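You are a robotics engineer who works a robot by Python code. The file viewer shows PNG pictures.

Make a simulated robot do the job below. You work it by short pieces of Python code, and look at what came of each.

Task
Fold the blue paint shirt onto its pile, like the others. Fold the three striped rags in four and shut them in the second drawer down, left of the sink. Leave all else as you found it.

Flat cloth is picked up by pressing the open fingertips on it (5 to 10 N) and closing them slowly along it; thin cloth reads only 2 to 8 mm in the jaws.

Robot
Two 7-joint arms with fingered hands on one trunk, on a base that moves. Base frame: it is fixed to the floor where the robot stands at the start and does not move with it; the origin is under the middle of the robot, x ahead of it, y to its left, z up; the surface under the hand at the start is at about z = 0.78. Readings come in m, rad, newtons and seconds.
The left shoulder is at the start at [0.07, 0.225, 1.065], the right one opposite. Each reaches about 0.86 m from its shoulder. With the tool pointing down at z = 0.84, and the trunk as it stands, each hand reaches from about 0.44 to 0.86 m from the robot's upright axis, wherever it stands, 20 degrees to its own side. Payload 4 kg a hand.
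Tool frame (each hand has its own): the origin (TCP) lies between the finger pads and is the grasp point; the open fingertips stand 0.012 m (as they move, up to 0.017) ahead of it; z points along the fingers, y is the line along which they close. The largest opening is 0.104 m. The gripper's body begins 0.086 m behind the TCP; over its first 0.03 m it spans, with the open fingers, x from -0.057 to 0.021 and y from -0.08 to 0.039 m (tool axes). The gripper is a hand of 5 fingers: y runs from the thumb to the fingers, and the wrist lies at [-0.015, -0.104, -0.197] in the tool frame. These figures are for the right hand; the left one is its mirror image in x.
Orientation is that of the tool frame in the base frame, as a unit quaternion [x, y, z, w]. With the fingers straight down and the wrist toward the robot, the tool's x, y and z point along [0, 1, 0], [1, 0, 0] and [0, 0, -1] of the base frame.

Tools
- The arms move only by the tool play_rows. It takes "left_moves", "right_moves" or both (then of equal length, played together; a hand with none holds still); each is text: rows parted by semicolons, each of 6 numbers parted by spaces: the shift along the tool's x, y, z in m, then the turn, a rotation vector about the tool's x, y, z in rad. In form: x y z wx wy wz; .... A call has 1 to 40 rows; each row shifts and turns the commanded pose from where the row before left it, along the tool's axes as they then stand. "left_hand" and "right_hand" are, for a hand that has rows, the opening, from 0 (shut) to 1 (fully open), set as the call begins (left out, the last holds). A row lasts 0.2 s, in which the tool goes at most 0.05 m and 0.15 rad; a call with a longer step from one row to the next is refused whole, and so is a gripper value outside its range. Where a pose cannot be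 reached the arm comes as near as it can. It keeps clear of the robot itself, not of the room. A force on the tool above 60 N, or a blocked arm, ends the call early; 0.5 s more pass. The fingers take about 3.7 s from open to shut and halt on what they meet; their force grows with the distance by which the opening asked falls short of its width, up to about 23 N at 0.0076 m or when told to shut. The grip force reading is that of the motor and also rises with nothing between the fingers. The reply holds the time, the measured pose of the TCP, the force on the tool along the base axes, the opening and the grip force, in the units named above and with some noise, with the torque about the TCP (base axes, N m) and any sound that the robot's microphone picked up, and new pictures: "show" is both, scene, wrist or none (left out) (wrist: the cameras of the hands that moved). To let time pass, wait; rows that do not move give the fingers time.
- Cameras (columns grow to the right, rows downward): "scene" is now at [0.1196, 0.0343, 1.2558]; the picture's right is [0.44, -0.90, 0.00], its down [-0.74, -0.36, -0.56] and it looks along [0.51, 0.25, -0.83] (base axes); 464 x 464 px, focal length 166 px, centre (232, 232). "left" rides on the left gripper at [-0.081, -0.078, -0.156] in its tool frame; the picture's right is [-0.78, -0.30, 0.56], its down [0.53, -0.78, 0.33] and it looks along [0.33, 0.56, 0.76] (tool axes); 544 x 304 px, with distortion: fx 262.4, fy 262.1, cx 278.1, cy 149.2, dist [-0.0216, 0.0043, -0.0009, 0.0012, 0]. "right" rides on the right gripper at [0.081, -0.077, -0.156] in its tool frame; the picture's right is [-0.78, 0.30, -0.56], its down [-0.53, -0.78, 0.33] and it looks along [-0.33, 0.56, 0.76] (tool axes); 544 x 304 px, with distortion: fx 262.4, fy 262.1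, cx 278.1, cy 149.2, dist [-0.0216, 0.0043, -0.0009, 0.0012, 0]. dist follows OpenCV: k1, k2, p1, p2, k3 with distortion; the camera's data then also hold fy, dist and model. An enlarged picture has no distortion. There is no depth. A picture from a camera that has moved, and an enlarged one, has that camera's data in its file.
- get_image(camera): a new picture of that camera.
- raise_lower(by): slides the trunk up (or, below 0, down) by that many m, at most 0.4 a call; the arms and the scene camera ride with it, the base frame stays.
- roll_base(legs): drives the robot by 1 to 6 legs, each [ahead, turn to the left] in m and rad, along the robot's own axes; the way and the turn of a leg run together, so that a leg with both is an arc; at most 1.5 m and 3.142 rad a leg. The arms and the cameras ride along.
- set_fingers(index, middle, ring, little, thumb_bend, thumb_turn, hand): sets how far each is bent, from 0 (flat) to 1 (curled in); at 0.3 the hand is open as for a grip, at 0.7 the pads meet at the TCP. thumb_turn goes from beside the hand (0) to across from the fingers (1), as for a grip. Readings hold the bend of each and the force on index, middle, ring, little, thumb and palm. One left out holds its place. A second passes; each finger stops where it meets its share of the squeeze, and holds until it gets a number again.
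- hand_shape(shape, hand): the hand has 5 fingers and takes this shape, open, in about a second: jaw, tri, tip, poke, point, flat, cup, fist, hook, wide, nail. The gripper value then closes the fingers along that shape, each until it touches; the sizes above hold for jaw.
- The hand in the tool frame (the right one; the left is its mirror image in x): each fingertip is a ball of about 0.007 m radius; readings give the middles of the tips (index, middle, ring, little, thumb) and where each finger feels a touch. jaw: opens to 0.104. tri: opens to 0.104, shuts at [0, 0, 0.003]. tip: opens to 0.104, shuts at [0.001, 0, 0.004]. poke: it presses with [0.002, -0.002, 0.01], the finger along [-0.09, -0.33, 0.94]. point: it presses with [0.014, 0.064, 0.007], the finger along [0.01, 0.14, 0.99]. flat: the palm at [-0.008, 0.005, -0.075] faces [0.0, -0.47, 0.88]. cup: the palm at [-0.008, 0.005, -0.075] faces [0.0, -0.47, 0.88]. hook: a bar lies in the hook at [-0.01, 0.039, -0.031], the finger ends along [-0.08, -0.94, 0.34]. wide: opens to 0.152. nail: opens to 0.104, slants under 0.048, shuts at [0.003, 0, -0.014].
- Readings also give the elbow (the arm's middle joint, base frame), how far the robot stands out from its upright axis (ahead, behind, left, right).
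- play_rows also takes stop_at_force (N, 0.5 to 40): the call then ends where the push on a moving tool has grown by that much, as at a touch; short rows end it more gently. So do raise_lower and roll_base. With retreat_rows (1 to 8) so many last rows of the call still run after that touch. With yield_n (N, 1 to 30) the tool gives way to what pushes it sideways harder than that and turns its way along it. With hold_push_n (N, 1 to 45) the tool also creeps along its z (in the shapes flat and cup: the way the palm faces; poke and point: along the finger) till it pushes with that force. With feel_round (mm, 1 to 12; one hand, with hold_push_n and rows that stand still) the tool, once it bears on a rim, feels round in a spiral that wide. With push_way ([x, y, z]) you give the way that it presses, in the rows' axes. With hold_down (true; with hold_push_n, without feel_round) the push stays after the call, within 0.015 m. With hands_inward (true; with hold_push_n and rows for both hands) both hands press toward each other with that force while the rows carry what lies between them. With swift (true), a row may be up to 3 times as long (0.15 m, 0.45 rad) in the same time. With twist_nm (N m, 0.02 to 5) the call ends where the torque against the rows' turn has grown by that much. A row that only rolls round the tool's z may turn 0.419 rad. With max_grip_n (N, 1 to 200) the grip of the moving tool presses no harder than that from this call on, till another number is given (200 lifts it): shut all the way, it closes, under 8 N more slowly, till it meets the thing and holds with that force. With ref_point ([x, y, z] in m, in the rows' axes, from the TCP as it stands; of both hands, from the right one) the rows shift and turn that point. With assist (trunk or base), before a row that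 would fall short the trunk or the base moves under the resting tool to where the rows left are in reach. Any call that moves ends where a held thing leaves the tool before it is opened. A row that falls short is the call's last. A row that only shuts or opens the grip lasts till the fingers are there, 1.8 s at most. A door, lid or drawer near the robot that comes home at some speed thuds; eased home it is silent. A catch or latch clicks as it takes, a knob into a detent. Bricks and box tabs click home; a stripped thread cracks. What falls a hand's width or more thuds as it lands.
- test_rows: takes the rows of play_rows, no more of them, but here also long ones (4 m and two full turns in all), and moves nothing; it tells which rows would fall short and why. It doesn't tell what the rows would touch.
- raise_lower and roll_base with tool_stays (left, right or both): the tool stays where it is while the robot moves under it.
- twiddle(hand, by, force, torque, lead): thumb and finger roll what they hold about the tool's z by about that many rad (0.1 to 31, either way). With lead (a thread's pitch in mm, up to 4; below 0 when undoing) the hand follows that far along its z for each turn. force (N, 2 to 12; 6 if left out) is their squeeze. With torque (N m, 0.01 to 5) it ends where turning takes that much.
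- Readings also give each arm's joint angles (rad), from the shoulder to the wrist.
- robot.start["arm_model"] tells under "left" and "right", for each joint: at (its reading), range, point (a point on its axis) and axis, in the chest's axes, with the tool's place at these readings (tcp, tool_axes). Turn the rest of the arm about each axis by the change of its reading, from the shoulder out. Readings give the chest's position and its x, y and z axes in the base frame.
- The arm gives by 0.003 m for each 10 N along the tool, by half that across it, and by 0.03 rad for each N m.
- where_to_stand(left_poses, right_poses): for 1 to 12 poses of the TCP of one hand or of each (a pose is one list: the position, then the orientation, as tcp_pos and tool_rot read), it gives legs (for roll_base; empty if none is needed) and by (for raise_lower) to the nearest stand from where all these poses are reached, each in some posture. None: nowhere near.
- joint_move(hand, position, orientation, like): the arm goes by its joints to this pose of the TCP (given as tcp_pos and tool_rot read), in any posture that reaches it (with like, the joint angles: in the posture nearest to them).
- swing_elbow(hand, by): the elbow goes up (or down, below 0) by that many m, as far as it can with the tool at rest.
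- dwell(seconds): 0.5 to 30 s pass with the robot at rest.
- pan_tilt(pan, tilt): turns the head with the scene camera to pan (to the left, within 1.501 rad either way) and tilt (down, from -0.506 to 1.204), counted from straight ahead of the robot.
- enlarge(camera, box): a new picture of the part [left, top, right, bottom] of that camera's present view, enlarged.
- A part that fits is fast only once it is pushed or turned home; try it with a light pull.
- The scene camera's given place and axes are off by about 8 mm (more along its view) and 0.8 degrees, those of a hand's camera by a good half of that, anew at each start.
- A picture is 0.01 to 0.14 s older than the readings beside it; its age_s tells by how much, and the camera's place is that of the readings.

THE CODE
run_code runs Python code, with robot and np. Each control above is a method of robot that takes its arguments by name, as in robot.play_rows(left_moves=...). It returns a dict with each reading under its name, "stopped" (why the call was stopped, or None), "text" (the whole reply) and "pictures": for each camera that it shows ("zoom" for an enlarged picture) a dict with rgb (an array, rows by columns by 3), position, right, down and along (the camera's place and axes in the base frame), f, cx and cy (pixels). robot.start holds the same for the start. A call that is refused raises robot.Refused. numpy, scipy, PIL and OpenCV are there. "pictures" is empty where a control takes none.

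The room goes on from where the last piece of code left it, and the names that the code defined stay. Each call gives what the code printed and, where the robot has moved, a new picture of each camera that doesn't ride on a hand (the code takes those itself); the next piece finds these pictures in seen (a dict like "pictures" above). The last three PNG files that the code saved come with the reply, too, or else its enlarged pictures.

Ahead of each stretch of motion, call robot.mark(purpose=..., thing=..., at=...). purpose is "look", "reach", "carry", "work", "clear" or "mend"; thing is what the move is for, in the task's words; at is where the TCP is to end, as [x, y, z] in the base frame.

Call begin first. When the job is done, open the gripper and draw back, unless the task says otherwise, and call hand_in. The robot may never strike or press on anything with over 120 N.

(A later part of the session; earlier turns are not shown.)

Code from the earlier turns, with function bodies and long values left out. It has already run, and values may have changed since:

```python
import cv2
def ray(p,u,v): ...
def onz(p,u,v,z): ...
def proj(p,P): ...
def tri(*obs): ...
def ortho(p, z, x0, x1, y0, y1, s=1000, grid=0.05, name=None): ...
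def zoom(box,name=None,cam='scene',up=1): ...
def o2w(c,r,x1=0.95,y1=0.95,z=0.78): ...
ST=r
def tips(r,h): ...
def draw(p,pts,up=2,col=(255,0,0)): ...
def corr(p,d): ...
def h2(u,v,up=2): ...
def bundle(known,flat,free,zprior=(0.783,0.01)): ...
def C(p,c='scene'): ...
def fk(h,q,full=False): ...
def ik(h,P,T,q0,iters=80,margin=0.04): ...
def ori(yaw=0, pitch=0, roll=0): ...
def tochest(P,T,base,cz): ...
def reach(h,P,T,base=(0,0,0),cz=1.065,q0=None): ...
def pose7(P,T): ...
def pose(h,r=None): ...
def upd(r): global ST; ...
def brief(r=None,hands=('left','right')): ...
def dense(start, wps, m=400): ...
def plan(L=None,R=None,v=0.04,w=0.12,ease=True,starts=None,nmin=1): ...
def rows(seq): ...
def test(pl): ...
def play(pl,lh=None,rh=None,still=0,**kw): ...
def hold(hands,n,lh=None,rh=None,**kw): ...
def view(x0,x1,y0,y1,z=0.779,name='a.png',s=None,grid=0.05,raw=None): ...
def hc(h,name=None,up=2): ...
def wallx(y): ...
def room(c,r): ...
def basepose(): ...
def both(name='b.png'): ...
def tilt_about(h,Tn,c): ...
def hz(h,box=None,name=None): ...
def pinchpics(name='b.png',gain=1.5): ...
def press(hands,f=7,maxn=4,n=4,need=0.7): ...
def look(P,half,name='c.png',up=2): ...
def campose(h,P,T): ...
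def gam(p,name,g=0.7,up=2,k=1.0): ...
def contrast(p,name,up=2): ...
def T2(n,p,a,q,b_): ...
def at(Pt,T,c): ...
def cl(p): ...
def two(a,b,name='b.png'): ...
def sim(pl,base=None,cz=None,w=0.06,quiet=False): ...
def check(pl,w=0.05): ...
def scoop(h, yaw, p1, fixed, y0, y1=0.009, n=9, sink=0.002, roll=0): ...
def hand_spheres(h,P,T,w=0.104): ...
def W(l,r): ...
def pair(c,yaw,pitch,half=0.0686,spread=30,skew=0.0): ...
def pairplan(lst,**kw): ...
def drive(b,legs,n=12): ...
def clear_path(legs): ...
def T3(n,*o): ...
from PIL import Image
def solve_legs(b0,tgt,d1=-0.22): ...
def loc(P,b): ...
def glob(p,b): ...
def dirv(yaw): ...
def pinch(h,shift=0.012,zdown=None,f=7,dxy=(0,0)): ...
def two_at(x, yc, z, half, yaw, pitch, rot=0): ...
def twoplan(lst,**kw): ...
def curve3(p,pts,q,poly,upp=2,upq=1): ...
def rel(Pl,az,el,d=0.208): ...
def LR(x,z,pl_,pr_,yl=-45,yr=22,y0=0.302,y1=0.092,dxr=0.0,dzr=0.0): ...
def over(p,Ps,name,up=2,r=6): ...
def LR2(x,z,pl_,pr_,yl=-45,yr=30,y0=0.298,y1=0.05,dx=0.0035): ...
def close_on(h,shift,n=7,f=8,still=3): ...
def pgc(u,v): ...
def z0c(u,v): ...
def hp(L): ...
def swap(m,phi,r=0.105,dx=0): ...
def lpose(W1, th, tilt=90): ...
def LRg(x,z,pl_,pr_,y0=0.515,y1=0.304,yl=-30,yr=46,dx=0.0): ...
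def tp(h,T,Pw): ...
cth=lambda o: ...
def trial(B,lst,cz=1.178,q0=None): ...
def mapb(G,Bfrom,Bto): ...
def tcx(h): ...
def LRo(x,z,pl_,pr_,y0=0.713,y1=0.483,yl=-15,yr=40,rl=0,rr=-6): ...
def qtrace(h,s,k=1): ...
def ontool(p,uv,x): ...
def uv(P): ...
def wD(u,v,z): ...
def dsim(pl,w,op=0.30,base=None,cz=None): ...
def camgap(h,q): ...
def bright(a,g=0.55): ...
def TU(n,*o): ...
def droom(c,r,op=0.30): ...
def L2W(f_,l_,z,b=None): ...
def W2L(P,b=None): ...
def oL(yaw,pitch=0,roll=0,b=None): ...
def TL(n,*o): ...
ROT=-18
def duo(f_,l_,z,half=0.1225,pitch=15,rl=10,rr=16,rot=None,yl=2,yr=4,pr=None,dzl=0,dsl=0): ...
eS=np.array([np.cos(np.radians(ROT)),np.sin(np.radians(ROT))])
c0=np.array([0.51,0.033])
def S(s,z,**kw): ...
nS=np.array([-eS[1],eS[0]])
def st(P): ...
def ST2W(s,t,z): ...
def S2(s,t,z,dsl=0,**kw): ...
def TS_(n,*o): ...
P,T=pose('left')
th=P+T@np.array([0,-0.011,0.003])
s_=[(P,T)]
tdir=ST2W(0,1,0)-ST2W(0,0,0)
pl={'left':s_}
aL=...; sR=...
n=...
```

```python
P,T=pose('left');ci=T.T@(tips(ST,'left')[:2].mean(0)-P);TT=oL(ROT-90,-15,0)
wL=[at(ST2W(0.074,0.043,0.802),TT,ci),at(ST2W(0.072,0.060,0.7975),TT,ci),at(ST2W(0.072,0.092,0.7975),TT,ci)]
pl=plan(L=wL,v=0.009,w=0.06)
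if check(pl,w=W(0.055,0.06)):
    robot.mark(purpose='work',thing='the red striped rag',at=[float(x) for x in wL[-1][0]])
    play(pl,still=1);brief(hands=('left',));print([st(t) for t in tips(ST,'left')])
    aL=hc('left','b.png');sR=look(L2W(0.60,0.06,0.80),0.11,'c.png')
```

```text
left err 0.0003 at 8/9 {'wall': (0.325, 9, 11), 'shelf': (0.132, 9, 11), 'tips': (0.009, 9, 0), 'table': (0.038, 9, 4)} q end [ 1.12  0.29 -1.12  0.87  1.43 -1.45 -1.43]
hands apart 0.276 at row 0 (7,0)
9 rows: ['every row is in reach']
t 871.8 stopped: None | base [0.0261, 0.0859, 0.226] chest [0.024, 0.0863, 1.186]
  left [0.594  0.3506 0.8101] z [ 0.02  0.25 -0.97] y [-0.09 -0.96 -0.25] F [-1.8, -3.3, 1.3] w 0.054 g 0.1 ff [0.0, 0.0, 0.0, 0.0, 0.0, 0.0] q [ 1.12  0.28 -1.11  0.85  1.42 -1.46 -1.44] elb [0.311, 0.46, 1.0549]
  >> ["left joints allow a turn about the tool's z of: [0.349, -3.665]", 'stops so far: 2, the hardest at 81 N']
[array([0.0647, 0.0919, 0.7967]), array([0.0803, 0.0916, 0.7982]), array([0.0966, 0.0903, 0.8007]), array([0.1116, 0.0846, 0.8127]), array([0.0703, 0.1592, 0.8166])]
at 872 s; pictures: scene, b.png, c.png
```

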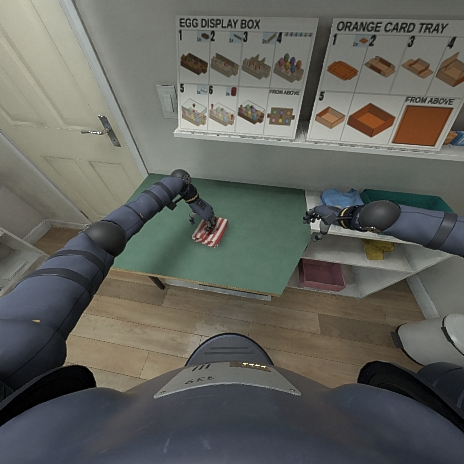

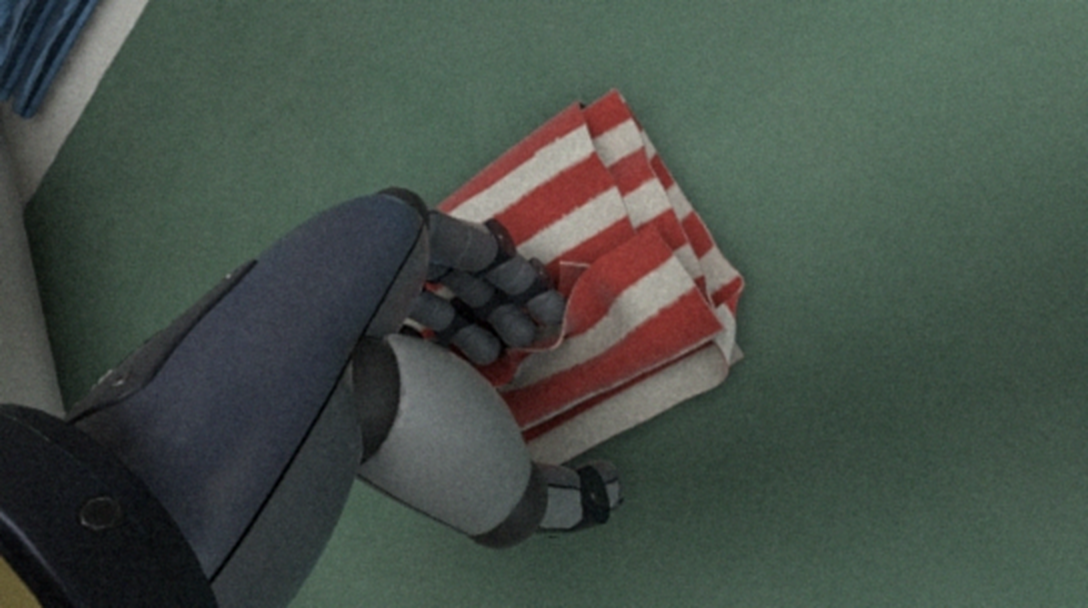

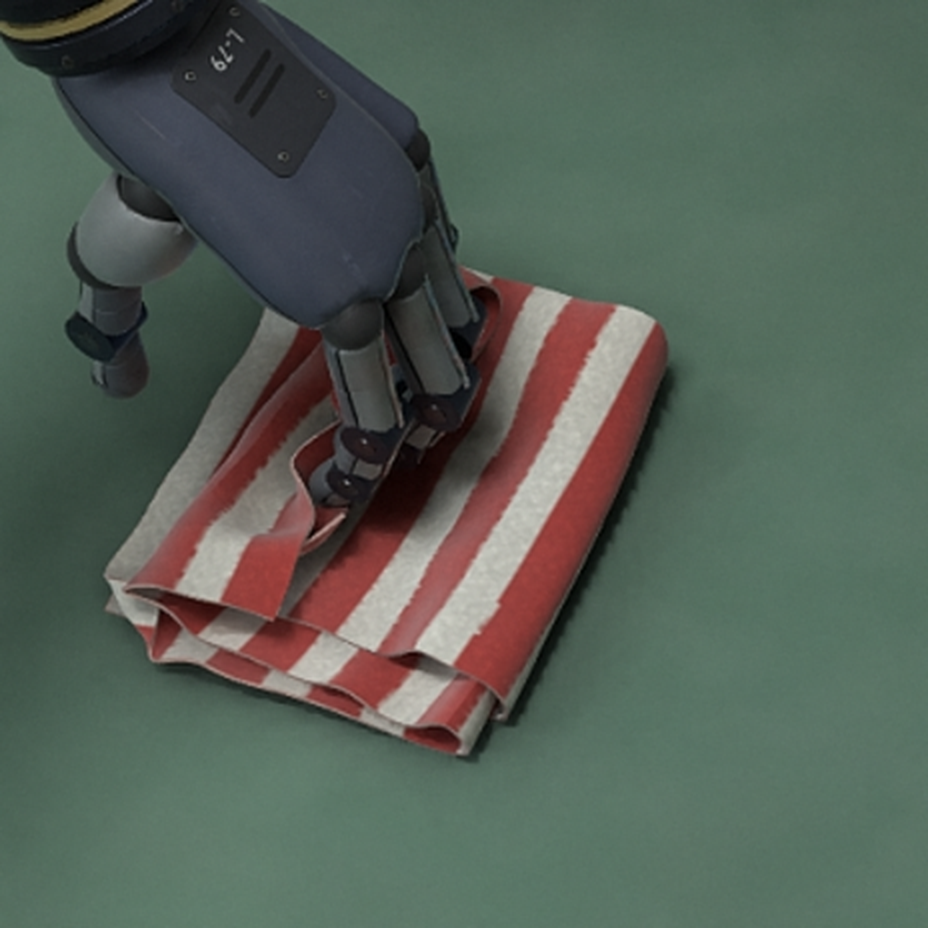

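```python
P,T=pose('left');F=tips(ST,'left')[:2].mean(0);ci=T.T@(F-P)
T1=oL(ROT-90,4.5,2)
p1=plan(L=[at(F,T1,ci)],w=0.08)
P1=p1['left'][-1][0];print(st(P1+T1@[0,-0.035,0.0022]))
if check(p1,w=W(0.055,0.06)):
    robot.mark(purpose='work',thing='the red striped rag',at=[float(x) for x in ST2W(0.072,0.15,0.797)])
    play(p1);print([st(t) for t in tips(ST,'left')])
    aL=hc('left','e.png')
    pl=scoop('left',ROT-90+np.degrees(basepose()[2]),3,'thumb',0.035,y1=0.011,n=9,sink=0.0,roll=2)
    play(pl,lh=0,still=3);brief(hands=('left',));print([st(t) for t in tips(ST,'left')])
    aL=hc('left','b.png');sR=look(L2W(0.61,0.10,0.80),0.11,'c.png')
```

```text
[0.0698 0.1609 0.7938]
left err 0.0003 at 4/6 {'wall': (0.321, 5, 11), 'shelf': (0.13, 0, 11), 'tips': (0.002, 6, 3), 'table': (0.038, 0, 4)} q end [ 1.07  0.27 -0.94  0.61  1.64 -1.49 -1.75]
hands apart 0.338 at row 0 (7,0)
6 rows: ['every row is in reach']
[array([0.0652, 0.0911, 0.7966]), array([0.0808, 0.0915, 0.7987]), array([0.0969, 0.0913, 0.8022]), array([0.1115, 0.0902, 0.816 ]), array([0.07  , 0.1613, 0.7936])]
t 878.8 stopped: None | base [0.0261, 0.0859, 0.226] chest [0.0233, 0.0859, 1.186]
  left [0.5958 0.3761 0.799 ] z [ 0.04 -0.06 -1.  ] y [-0.09 -0.99  0.05] F [0.5, -3.8, 5.3] w 0.0 g 15.6 ff [0.0, 0.1, 0.1, 0.0, 0.0, 0.0] q [ 1.1   0.26 -0.93  0.53  1.62 -1.52 -1.81] elb [0.311, 0.457, 1.05]
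  >> ["left joints allow a turn about the tool's z of: [0.0, -4.014]", 'stops so far: 2, the hardest at 81 N']
[array([0.0639, 0.1493, 0.7952]), array([0.082 , 0.1454, 0.7948]), array([0.0974, 0.15  , 0.8004]), array([0.1127, 0.1482, 0.8128]), array([0.0711, 0.1616, 0.7944])]
at 879 s; pictures: scene, e.png, b.png, c.png
```

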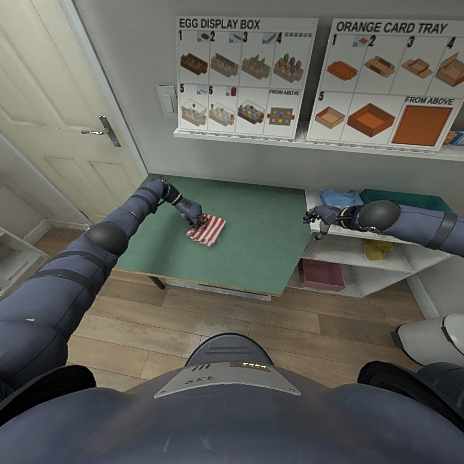

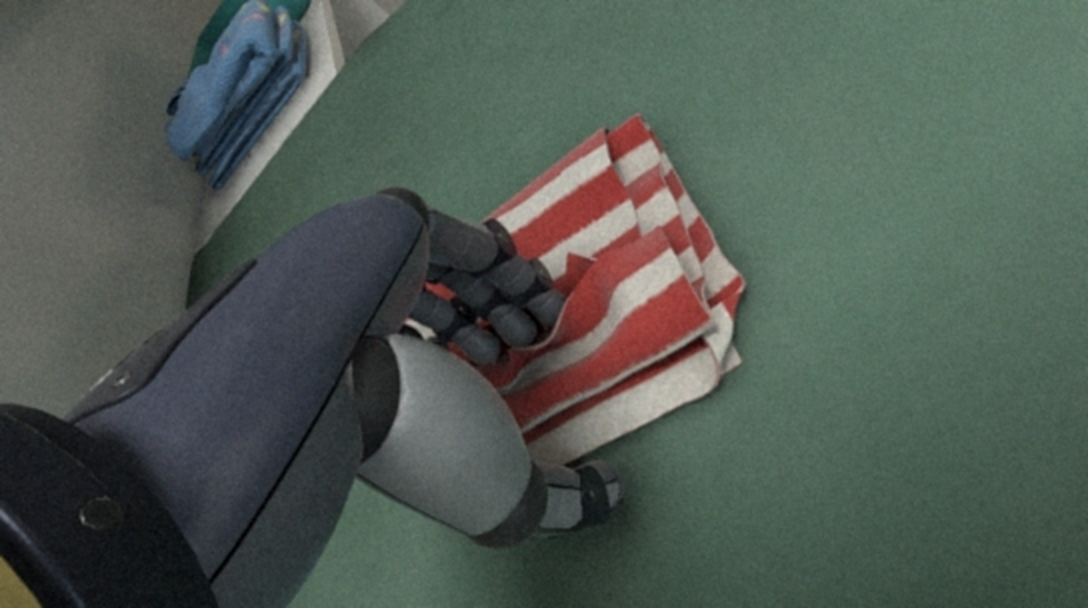

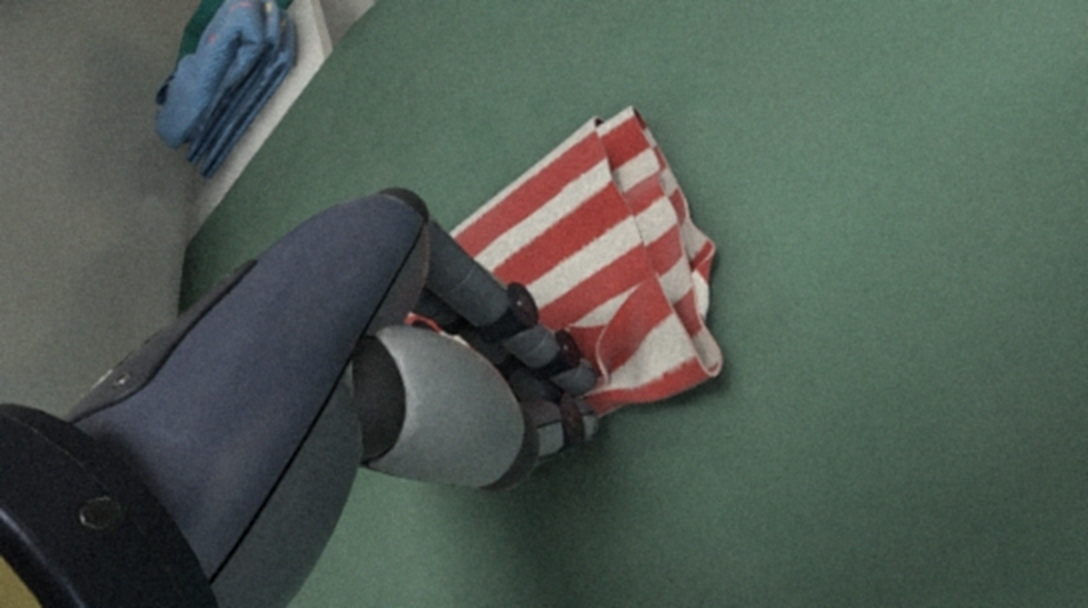

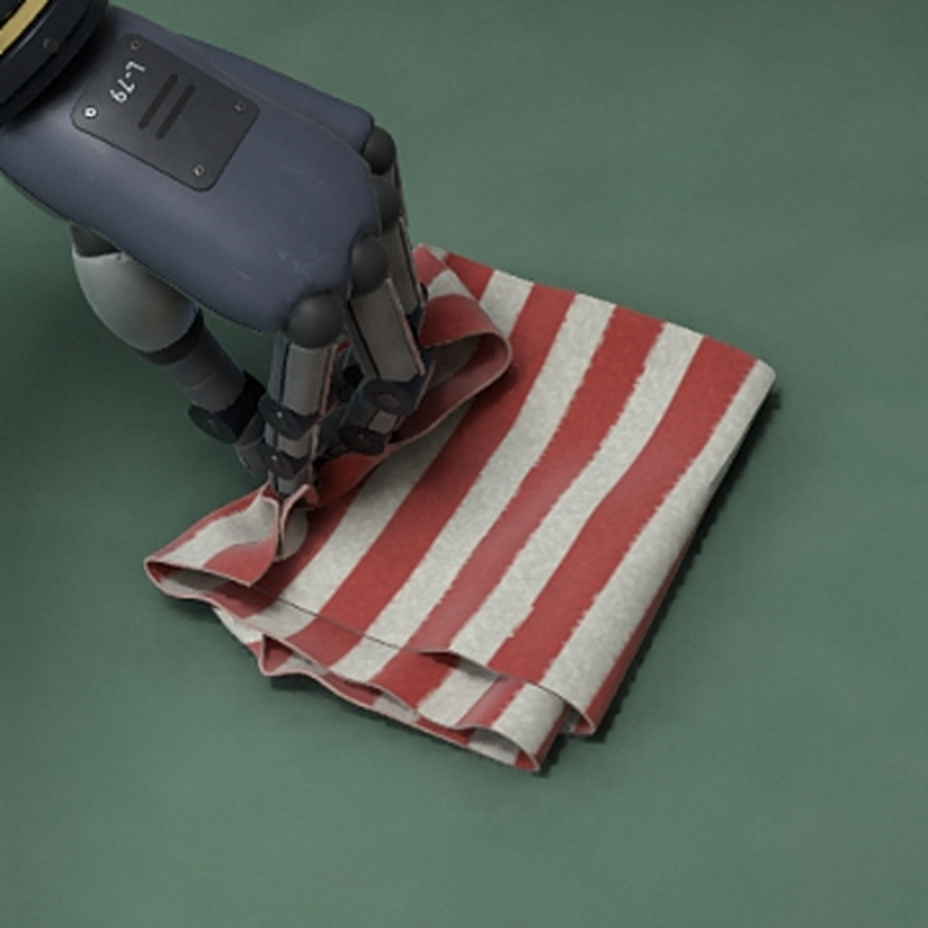

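```python
print(st(pose('left')[0]))
wL=[(ST2W(0.072,0.146,0.815),oL(ROT-90,3,4)),(ST2W(0.072,0.120,0.850),oL(ROT-90,3,5)),(ST2W(0.072,0.072,0.888),oL(ROT-90,2,5)),(ST2W(0.072,0.028,0.896),oL(ROT-90,2,4)),(ST2W(0.072,0.004,0.878),oL(ROT-90,2,4))]
pl=plan(L=wL,v=0.018,w=0.08)
if check(pl,w=W(0.0,0.06)):
    robot.mark(purpose='mend',thing='the red striped rag',at=[float(x) for x in wL[-1][0]])
    play(pl);brief(hands=('left',))
    aL,aR=both('b.png');sR=look(L2W(0.59,0.04,0.82),0.13,'c.png')
```

```text
[0.0703 0.1499 0.799 ]
left err 0.0003 at 9/13 {'wall': (0.319, 0, 11), 'shelf': (0.13, 6, 11), 'tips': (0.005, 0, 3), 'table': (0.041, 0, 4)} q end [ 1.07  0.26 -0.97  1.1   1.55 -1.42 -1.26]
hands apart 0.238 at row 13 (7,4)
13 rows: ['every row is in reach']
t 884.2 stopped: None | base [0.0261, 0.0859, 0.226] chest [0.0239, 0.0862, 1.1866]
  left [0.5849 0.2309 0.8746] z [ 0.06 -0.04 -1.  ] y [-0.08 -1.    0.03] F [0.3, -0.2, 2.0] w 0.0 g 2.4 ff [0.0, 0.0, 0.0, 0.0, 0.1, 0.0] q [ 1.09  0.26 -1.02  1.09  1.59 -1.4  -1.26] elb [0.309, 0.455, 1.046]
  >> ["left joints allow a turn about the tool's z of: [0.873, -2.793]", 'stops so far: 2, the hardest at 81 N']
at 885 s; pictures: scene, b.png, c.png
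```

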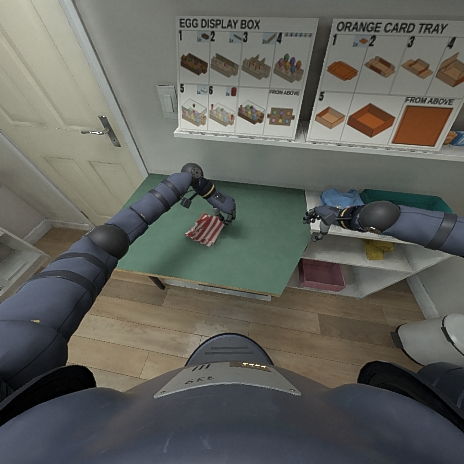

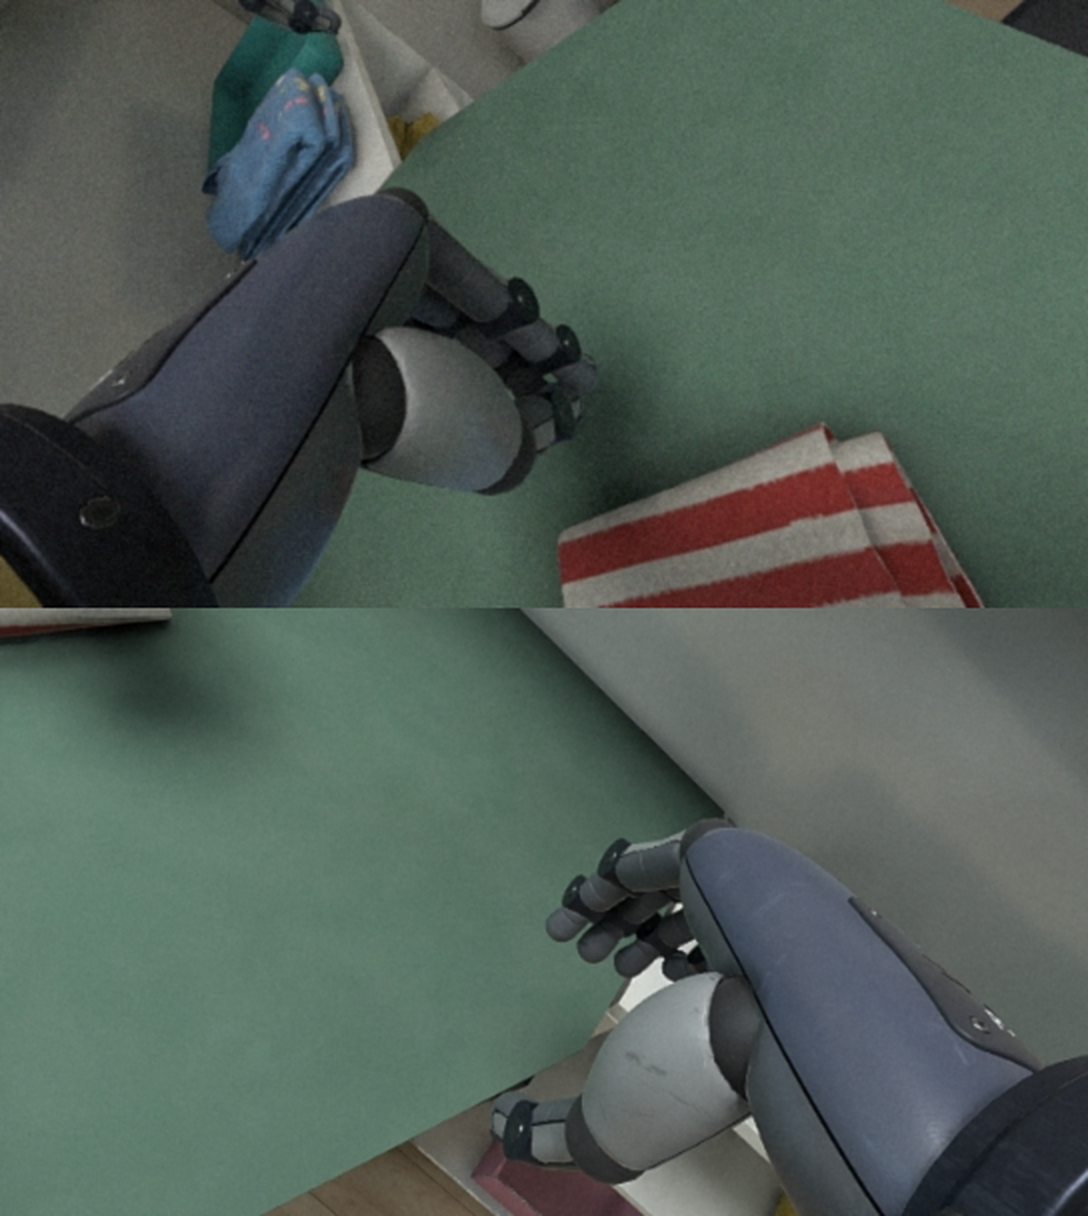

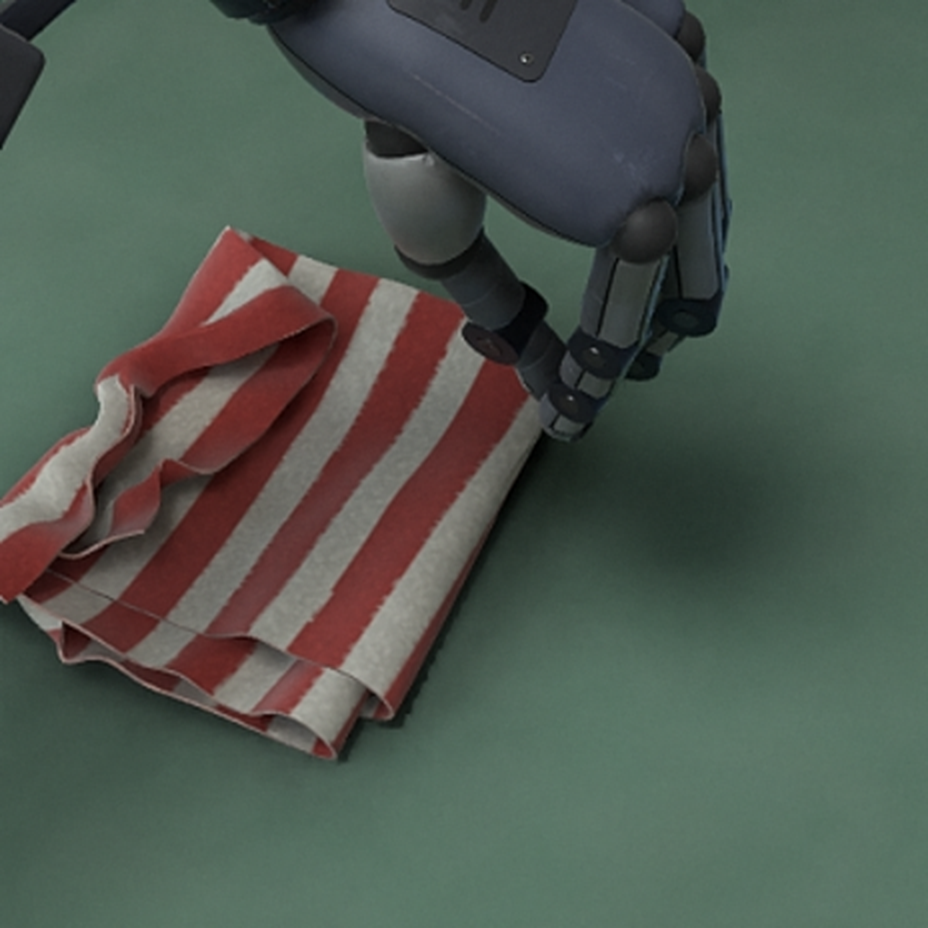

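```python
sR=look(L2W(0.61,0.09,0.79),0.12,'c.png')
view_=ortho(sR,0.79,*[0.50,0.72,0.22,0.44],s=4000,name='a.png',grid=0.02)
for n,(s,t) in (('fold',(0.07,0.03)),('left end',(0.07,0.141)),('near',(0.0,0.1)),('far',(0.145,0.1)),('0.12',(0.07,0.12)),('0.16',(0.07,0.16))): print(n,np.round(proj(sR,ST2W(s,t,0.79))[0]*2))
```

```text
fold [637. 534.]
left end [285. 442.]
near [315. 664.]
far [507. 296.]
0.12 [351. 459.]
0.16 [227. 427.]
at 887 s; pictures: c.png, a.png
```

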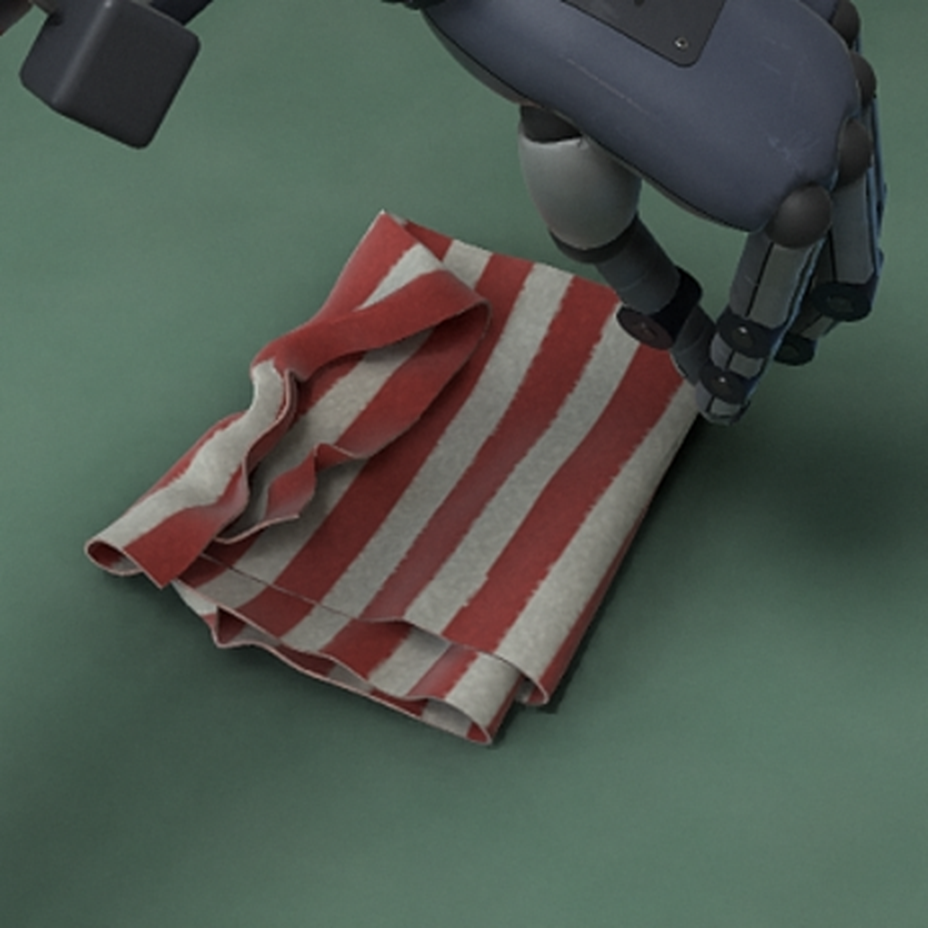

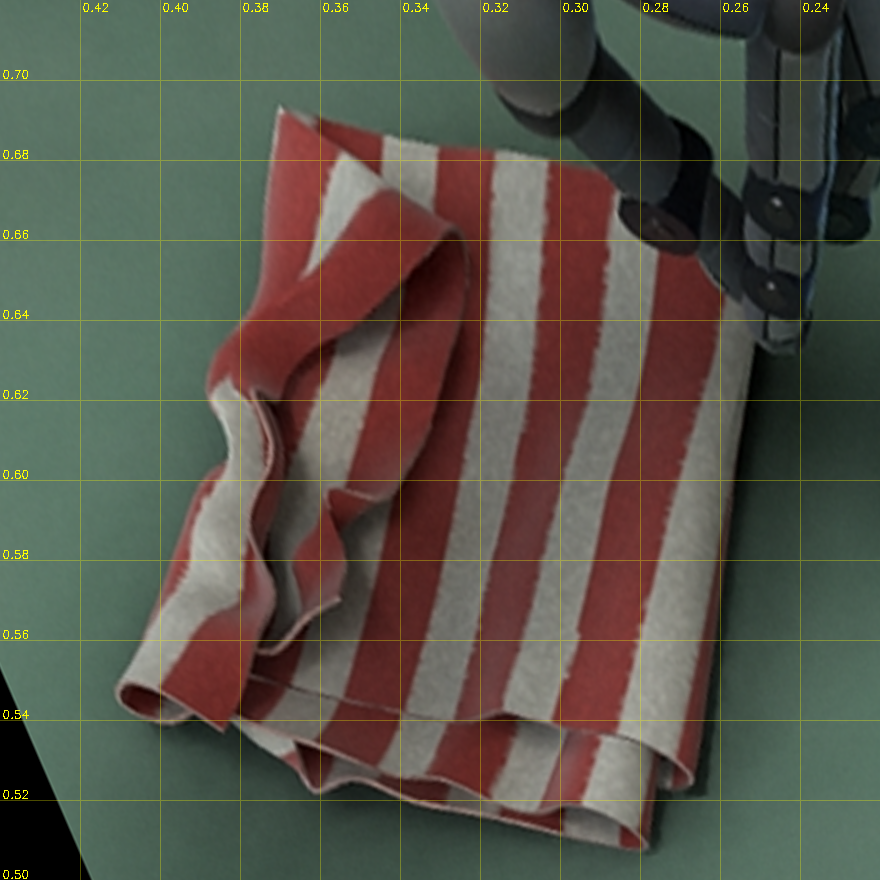

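```python
brief()
print(ST.keys())
cS=look(ST2W(0.07,0.09,0.785),0.16,'c.png')
cl,cr=both('b.png')
```

```text
t 884.2 stopped: None | base [0.0261, 0.0859, 0.226] chest [0.0239, 0.0862, 1.1866]
  left [0.5849 0.2309 0.8746] z [ 0.06 -0.04 -1.  ] y [-0.08 -1.    0.03] F [0.3, -0.2, 2.0] w 0.0 g 2.4 ff [0.0, 0.0, 0.0, 0.0, 0.1, 0.0] q [ 1.09  0.26 -1.02  1.09  1.59 -1.4  -1.26] elb [0.309, 0.455, 1.046]
  right [ 0.5767 -0.0837  0.9236] z [ 0.03  0.12 -0.99] y [0.94 0.34 0.07] F [0.0, 0.8, 2.0] w 0.0593 g 0.1 ff [0.1, 0.0, 0.0, 0.0, 0.0, 0.0] q [ 1.84  1.31 -2.14  2.13  0.91 -0.72  1.04] elb [0.31, -0.401, 1.203]
  >> ["left joints allow a turn about the tool's z of: [0.873, -2.793]", 'stops so far: 2, the hardest at 81 N']
dict_keys(['stopped', 'text', 'clock', 'left_tcp_pos', 'left_tool_rot', 'left_force', 'left_wrist_torque', 'left_gripper_width', 'left_gripper_force', 'left_shape', 'left_bend', 'left_finger forces', 'left_fingertips', 'left_joint angles', 'left_elbow', 'right_tcp_pos', 'right_tool_rot', 'right_force', 'right_wrist_torque', 'right_gripper_width', 'right_gripper_force', 'right_shape', 'right_bend', 'right_finger forces', 'right_fingertips', 'right_joint angles', 'right_elbow', "left joints allow a turn about the tool's z of", 'trunk travel left (down, up)', 'robot x, y, heading', 'stands out', 'chest position', 'chest axes', 'head pan, tilt', 'stops so far', 'pictures'])
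at 889 s; pictures: c.png, b.png
```

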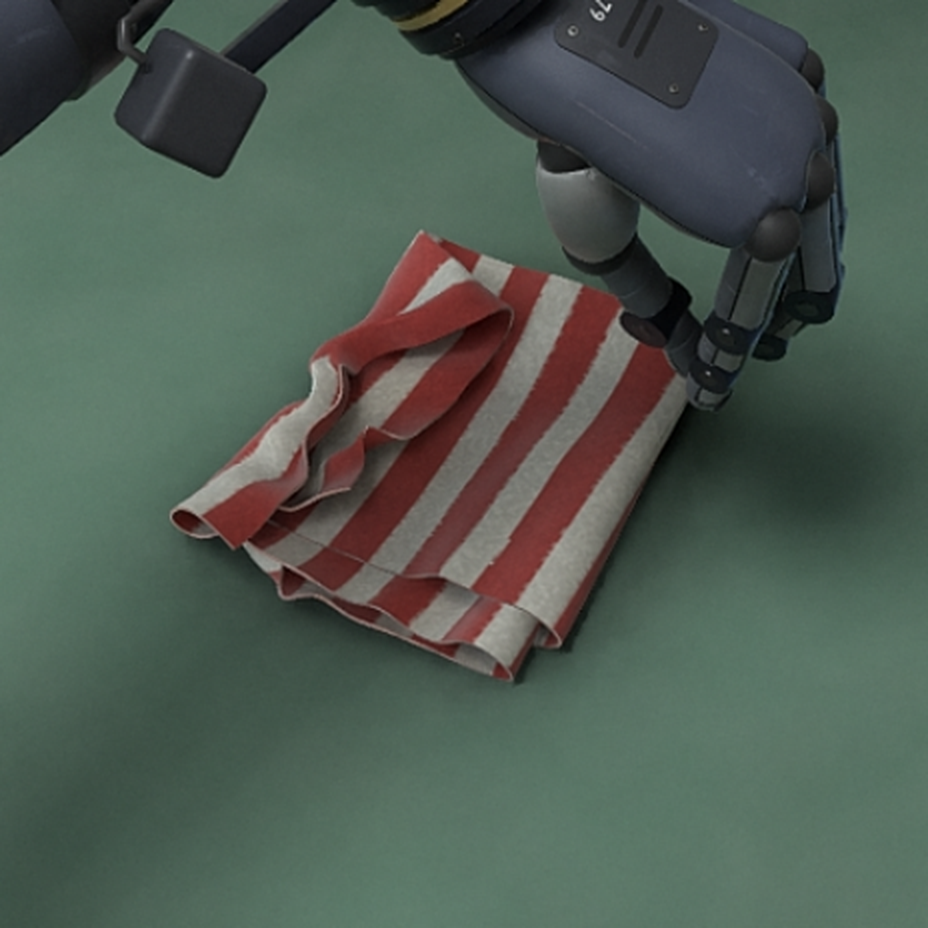

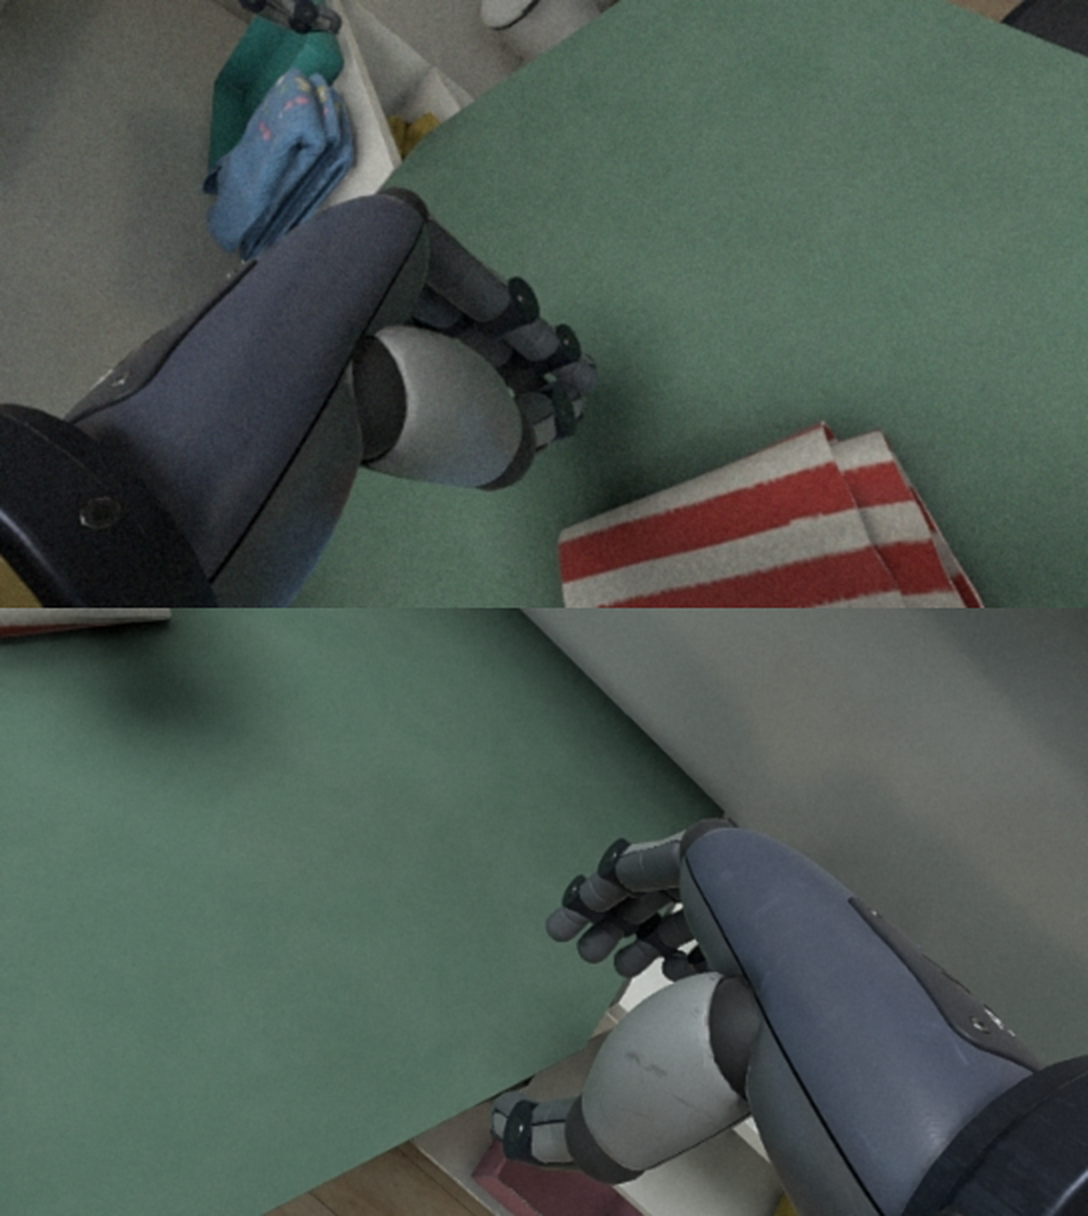

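```python
def stgrid(c,name,z=0.785,srange=(-0.02,0.18),trange=(-0.02,0.22),step=0.02,up=2):
    im=np.array(Image.fromarray(c['rgb']).resize((c['rgb'].shape[1]*up,c['rgb'].shape[0]*up),Image.LANCZOS)).copy()
    for s in np.arange(srange[0],srange[1]+1e-6,step):
        for t in np.arange(trange[0],trange[1]+1e-6,step):
            p=(proj(c,ST2W(s,t,z))[0]+.5)*up-.5
            cv2.circle(im,(int(p[0]),int(p[1])),2,(255,255,0),-1)
            if abs(s-srange[0])<1e-6: cv2.putText(im,'t%d'%round(t*100),(int(p[0])-10,int(p[1])+16),0,0.45,(255,255,255),1)
            if abs(t-trange[0])<1e-6: cv2.putText(im,'s%d'%round(s*100),(int(p[0])+6,int(p[1])+4),0,0.45,(255,255,255),1)
    Image.fromarray(im).save(name)
stgrid(cS,'g.png')
c2=look(ST2W(0.065,0.125,0.79),0.085,'c2.png')
print(cS['position'],W2L(cS['position']),W2L(ST2W(0.07,0.1,0.785)))
```

```text
[0.1584 0.1162 1.3864] [ 0.1378 -0.001   1.3864] [0.6075 0.1065 0.785 ]
at 892 s; pictures: g.png, c2.png
```

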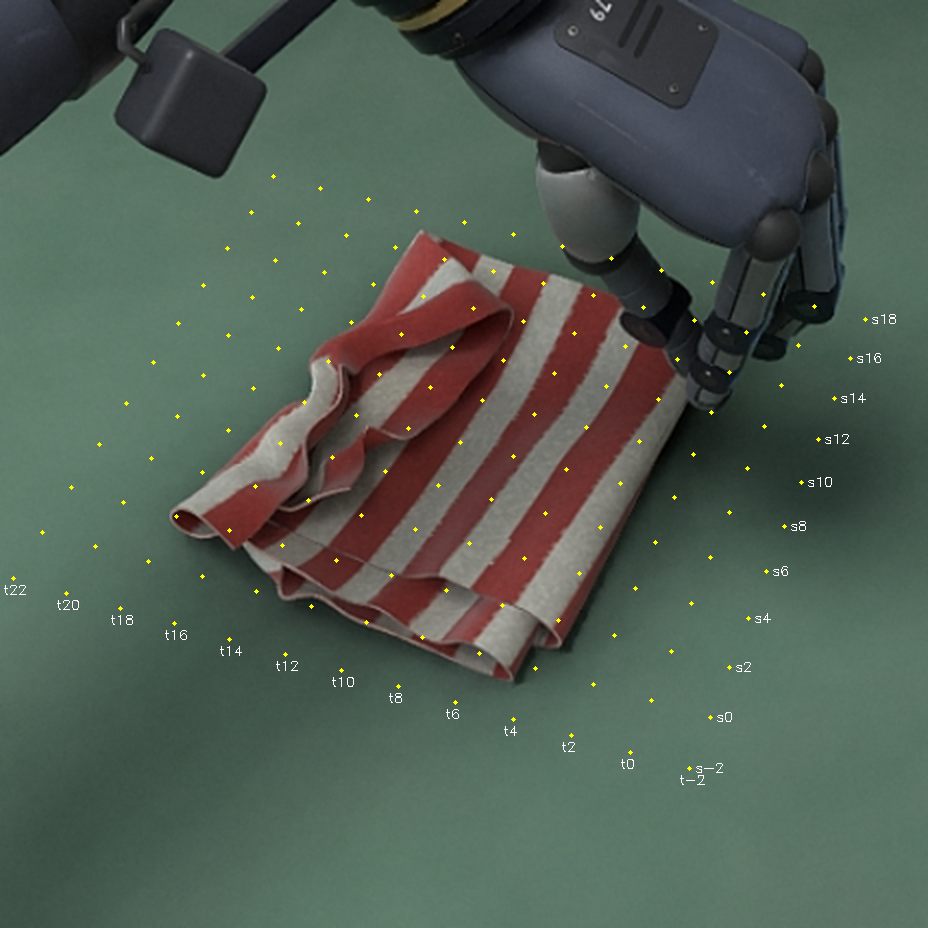

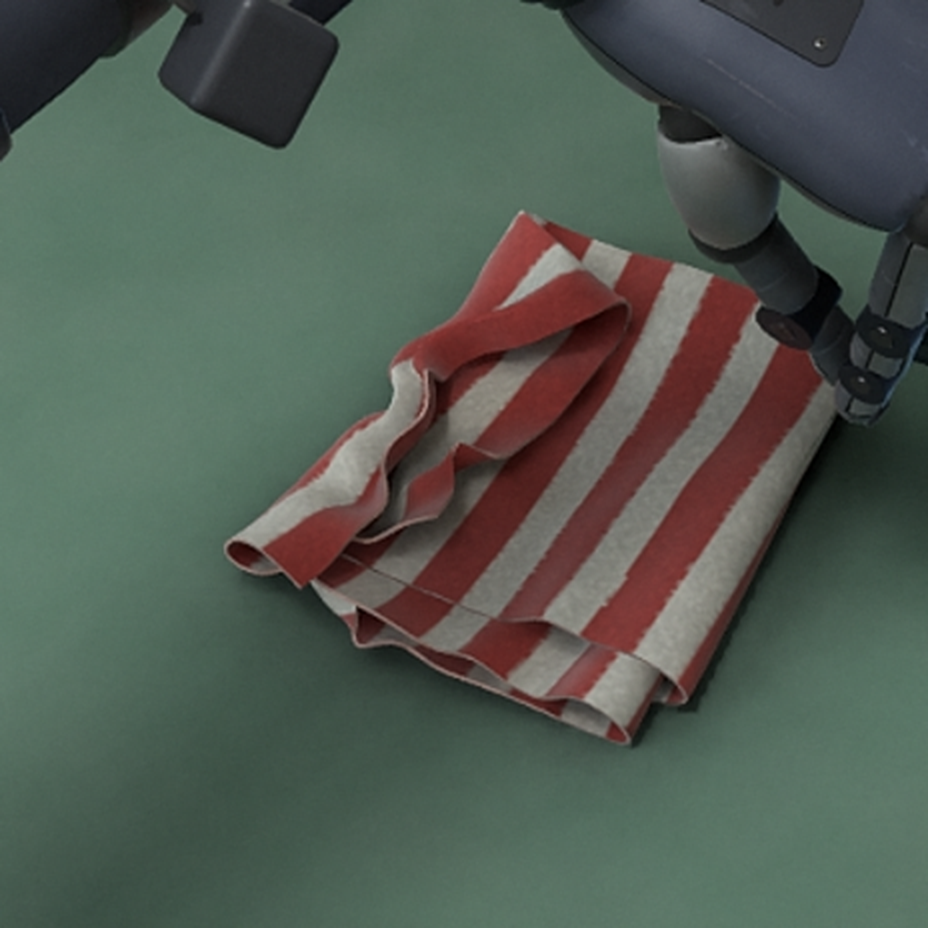

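```python
print(ST['left_fingertips'],ST['right_fingertips'], ST['trunk travel left (down, up)'])
print(st(pose('right')[0]), c0, eS, nS)
```

```text
[[-0.0064, 0.0038, 0.0041], [0.0112, 0.0041, 0.004], [0.0273, 0.0035, 0.0], [0.0439, 0.0048, -0.0117], [0.002, -0.0049, 0.0016]] [[0.006, 0.0368, 0.0045], [-0.0098, 0.0371, 0.0032], [-0.0274, 0.0381, -0.0007], [-0.042, 0.0405, -0.0127], [0.0005, -0.0378, 0.0033]] [-0.681, 0.259]
[ 0.0906 -0.3102  0.9236] [0.51  0.033] [ 0.9511 -0.309 ] [0.309  0.9511]
at 892 s; pictures: none, as the robot has not moved
```

```python
cA=c2
robot.mark(purpose='mend',thing='red striped rag',at=[float(x) for x in pose('left')[0]])
upd(robot.raise_lower(by=-0.10,tool_stays='both'));brief()
cB=look(ST2W(0.065,0.125,0.79),0.085,'c2.png')
```

```text
t 893.6 stopped: None | base [0.0261, 0.0859, 0.226] chest [0.024, 0.0862, 1.0863]
  left [0.5854 0.2315 0.876 ] z [ 0.06 -0.04 -1.  ] y [-0.08 -1.    0.03] F [0.7, -2.6, 1.9] w 0.0 g 3.0 ff [0.0, 0.0, 0.1, 0.0, 0.0, 0.1] q [ 1.24  0.28 -0.98  1.17  1.66 -1.52 -1.12] elb [0.323, 0.465, 0.991]
  right [ 0.577  -0.0841  0.9239] z [ 0.03  0.12 -0.99] y [0.94 0.34 0.07] F [0.7, -0.4, 0.8] w 0.0593 g 0.1 ff [0.0, 0.0, 0.0, 0.1, 0.0, 0.0] q [ 2.06  1.35 -2.03  2.15  1.24 -0.93  0.84] elb [0.296, -0.408, 1.121]
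  >> ['stops so far: 2, the hardest at 81 N']
at 894 s; pictures: scene, c2.png
```

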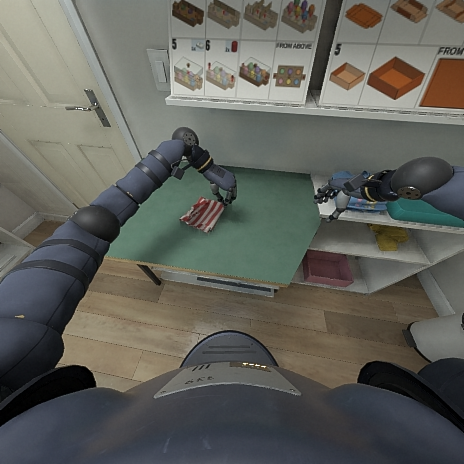

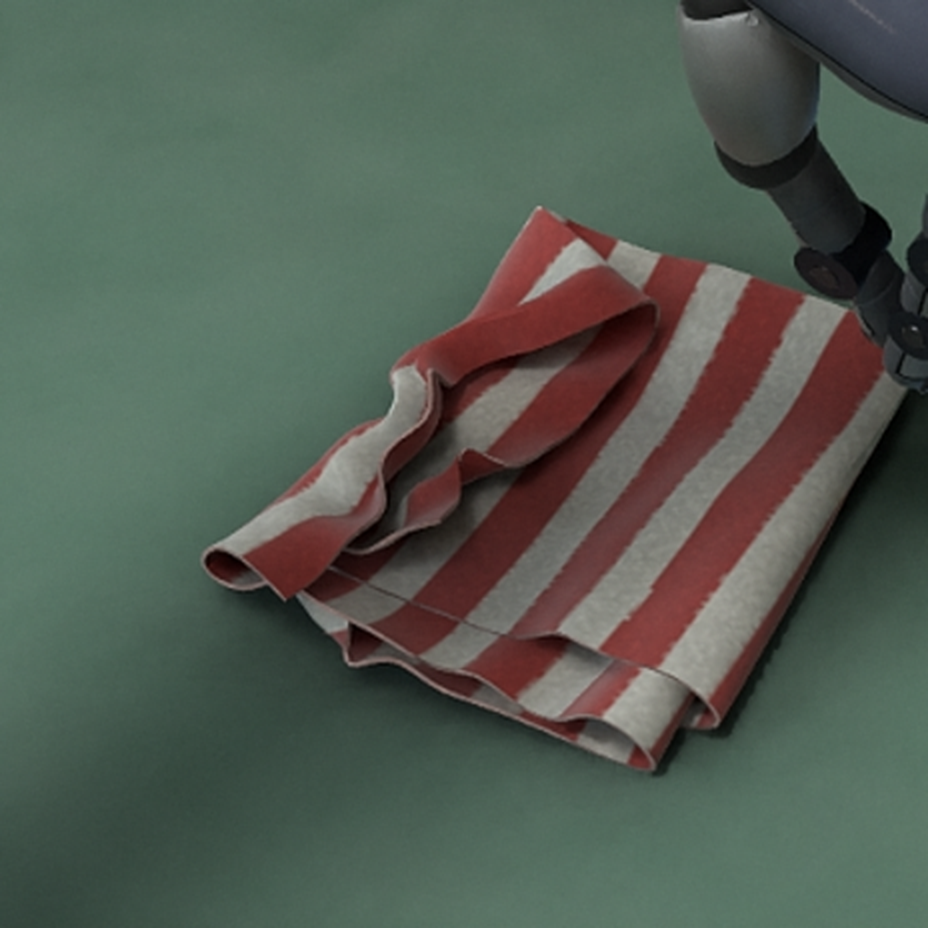

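```python
for n,a,b in [('far corner',(522,211),(540,208)),('loop',(630,308),(659,312)),('kink',(458,445),(465,451)),('kink2',(440,519),(441,523)),('inner near corner',(304,586),(286,599)),('roll near',(224,549),(202,562)),('near fold',(628,742),(650,768)),('top near fold',(680,703),(713,727)),('far edge',(713,276),(750,277)),('inner edge top',(440,380),(446,385)),('near bump',(358,643),(351,665))]:
    TS_(n,(cA,a),(cB,b))
stgrid(cB,'g.png',z=0.79,srange=(-0.0,0.16),trange=(0.02,0.20))
```

```text
far corner [0.1536 0.1438 0.8053] [0.0, 0.0]
loop [0.1341 0.1009 0.7956] [0.0, 0.0]
kink [0.0653 0.1267 0.8   ] [0.0, 0.0]
kink2 [0.0314 0.1154 0.8111] [0.0001, 0.0001]
inner near corner [0.0056 0.1474 0.7993] [0.0004, 0.0004]
roll near [0.0148 0.1779 0.7926] [0.0001, 0.0001]
near fold [-0.0083  0.0455  0.7882] [0.0003, 0.0003]
top near fold [0.0092 0.0366 0.7864] [0.0002, 0.0002]
far edge [0.1499 0.0795 0.8009] [0.0002, 0.0002]
inner edge top [0.0882 0.1433 0.7974] [0.0, 0.0]
near bump [0.0022 0.1319 0.7829] [0.0, 0.0]
at 894 s; pictures: g.png
```

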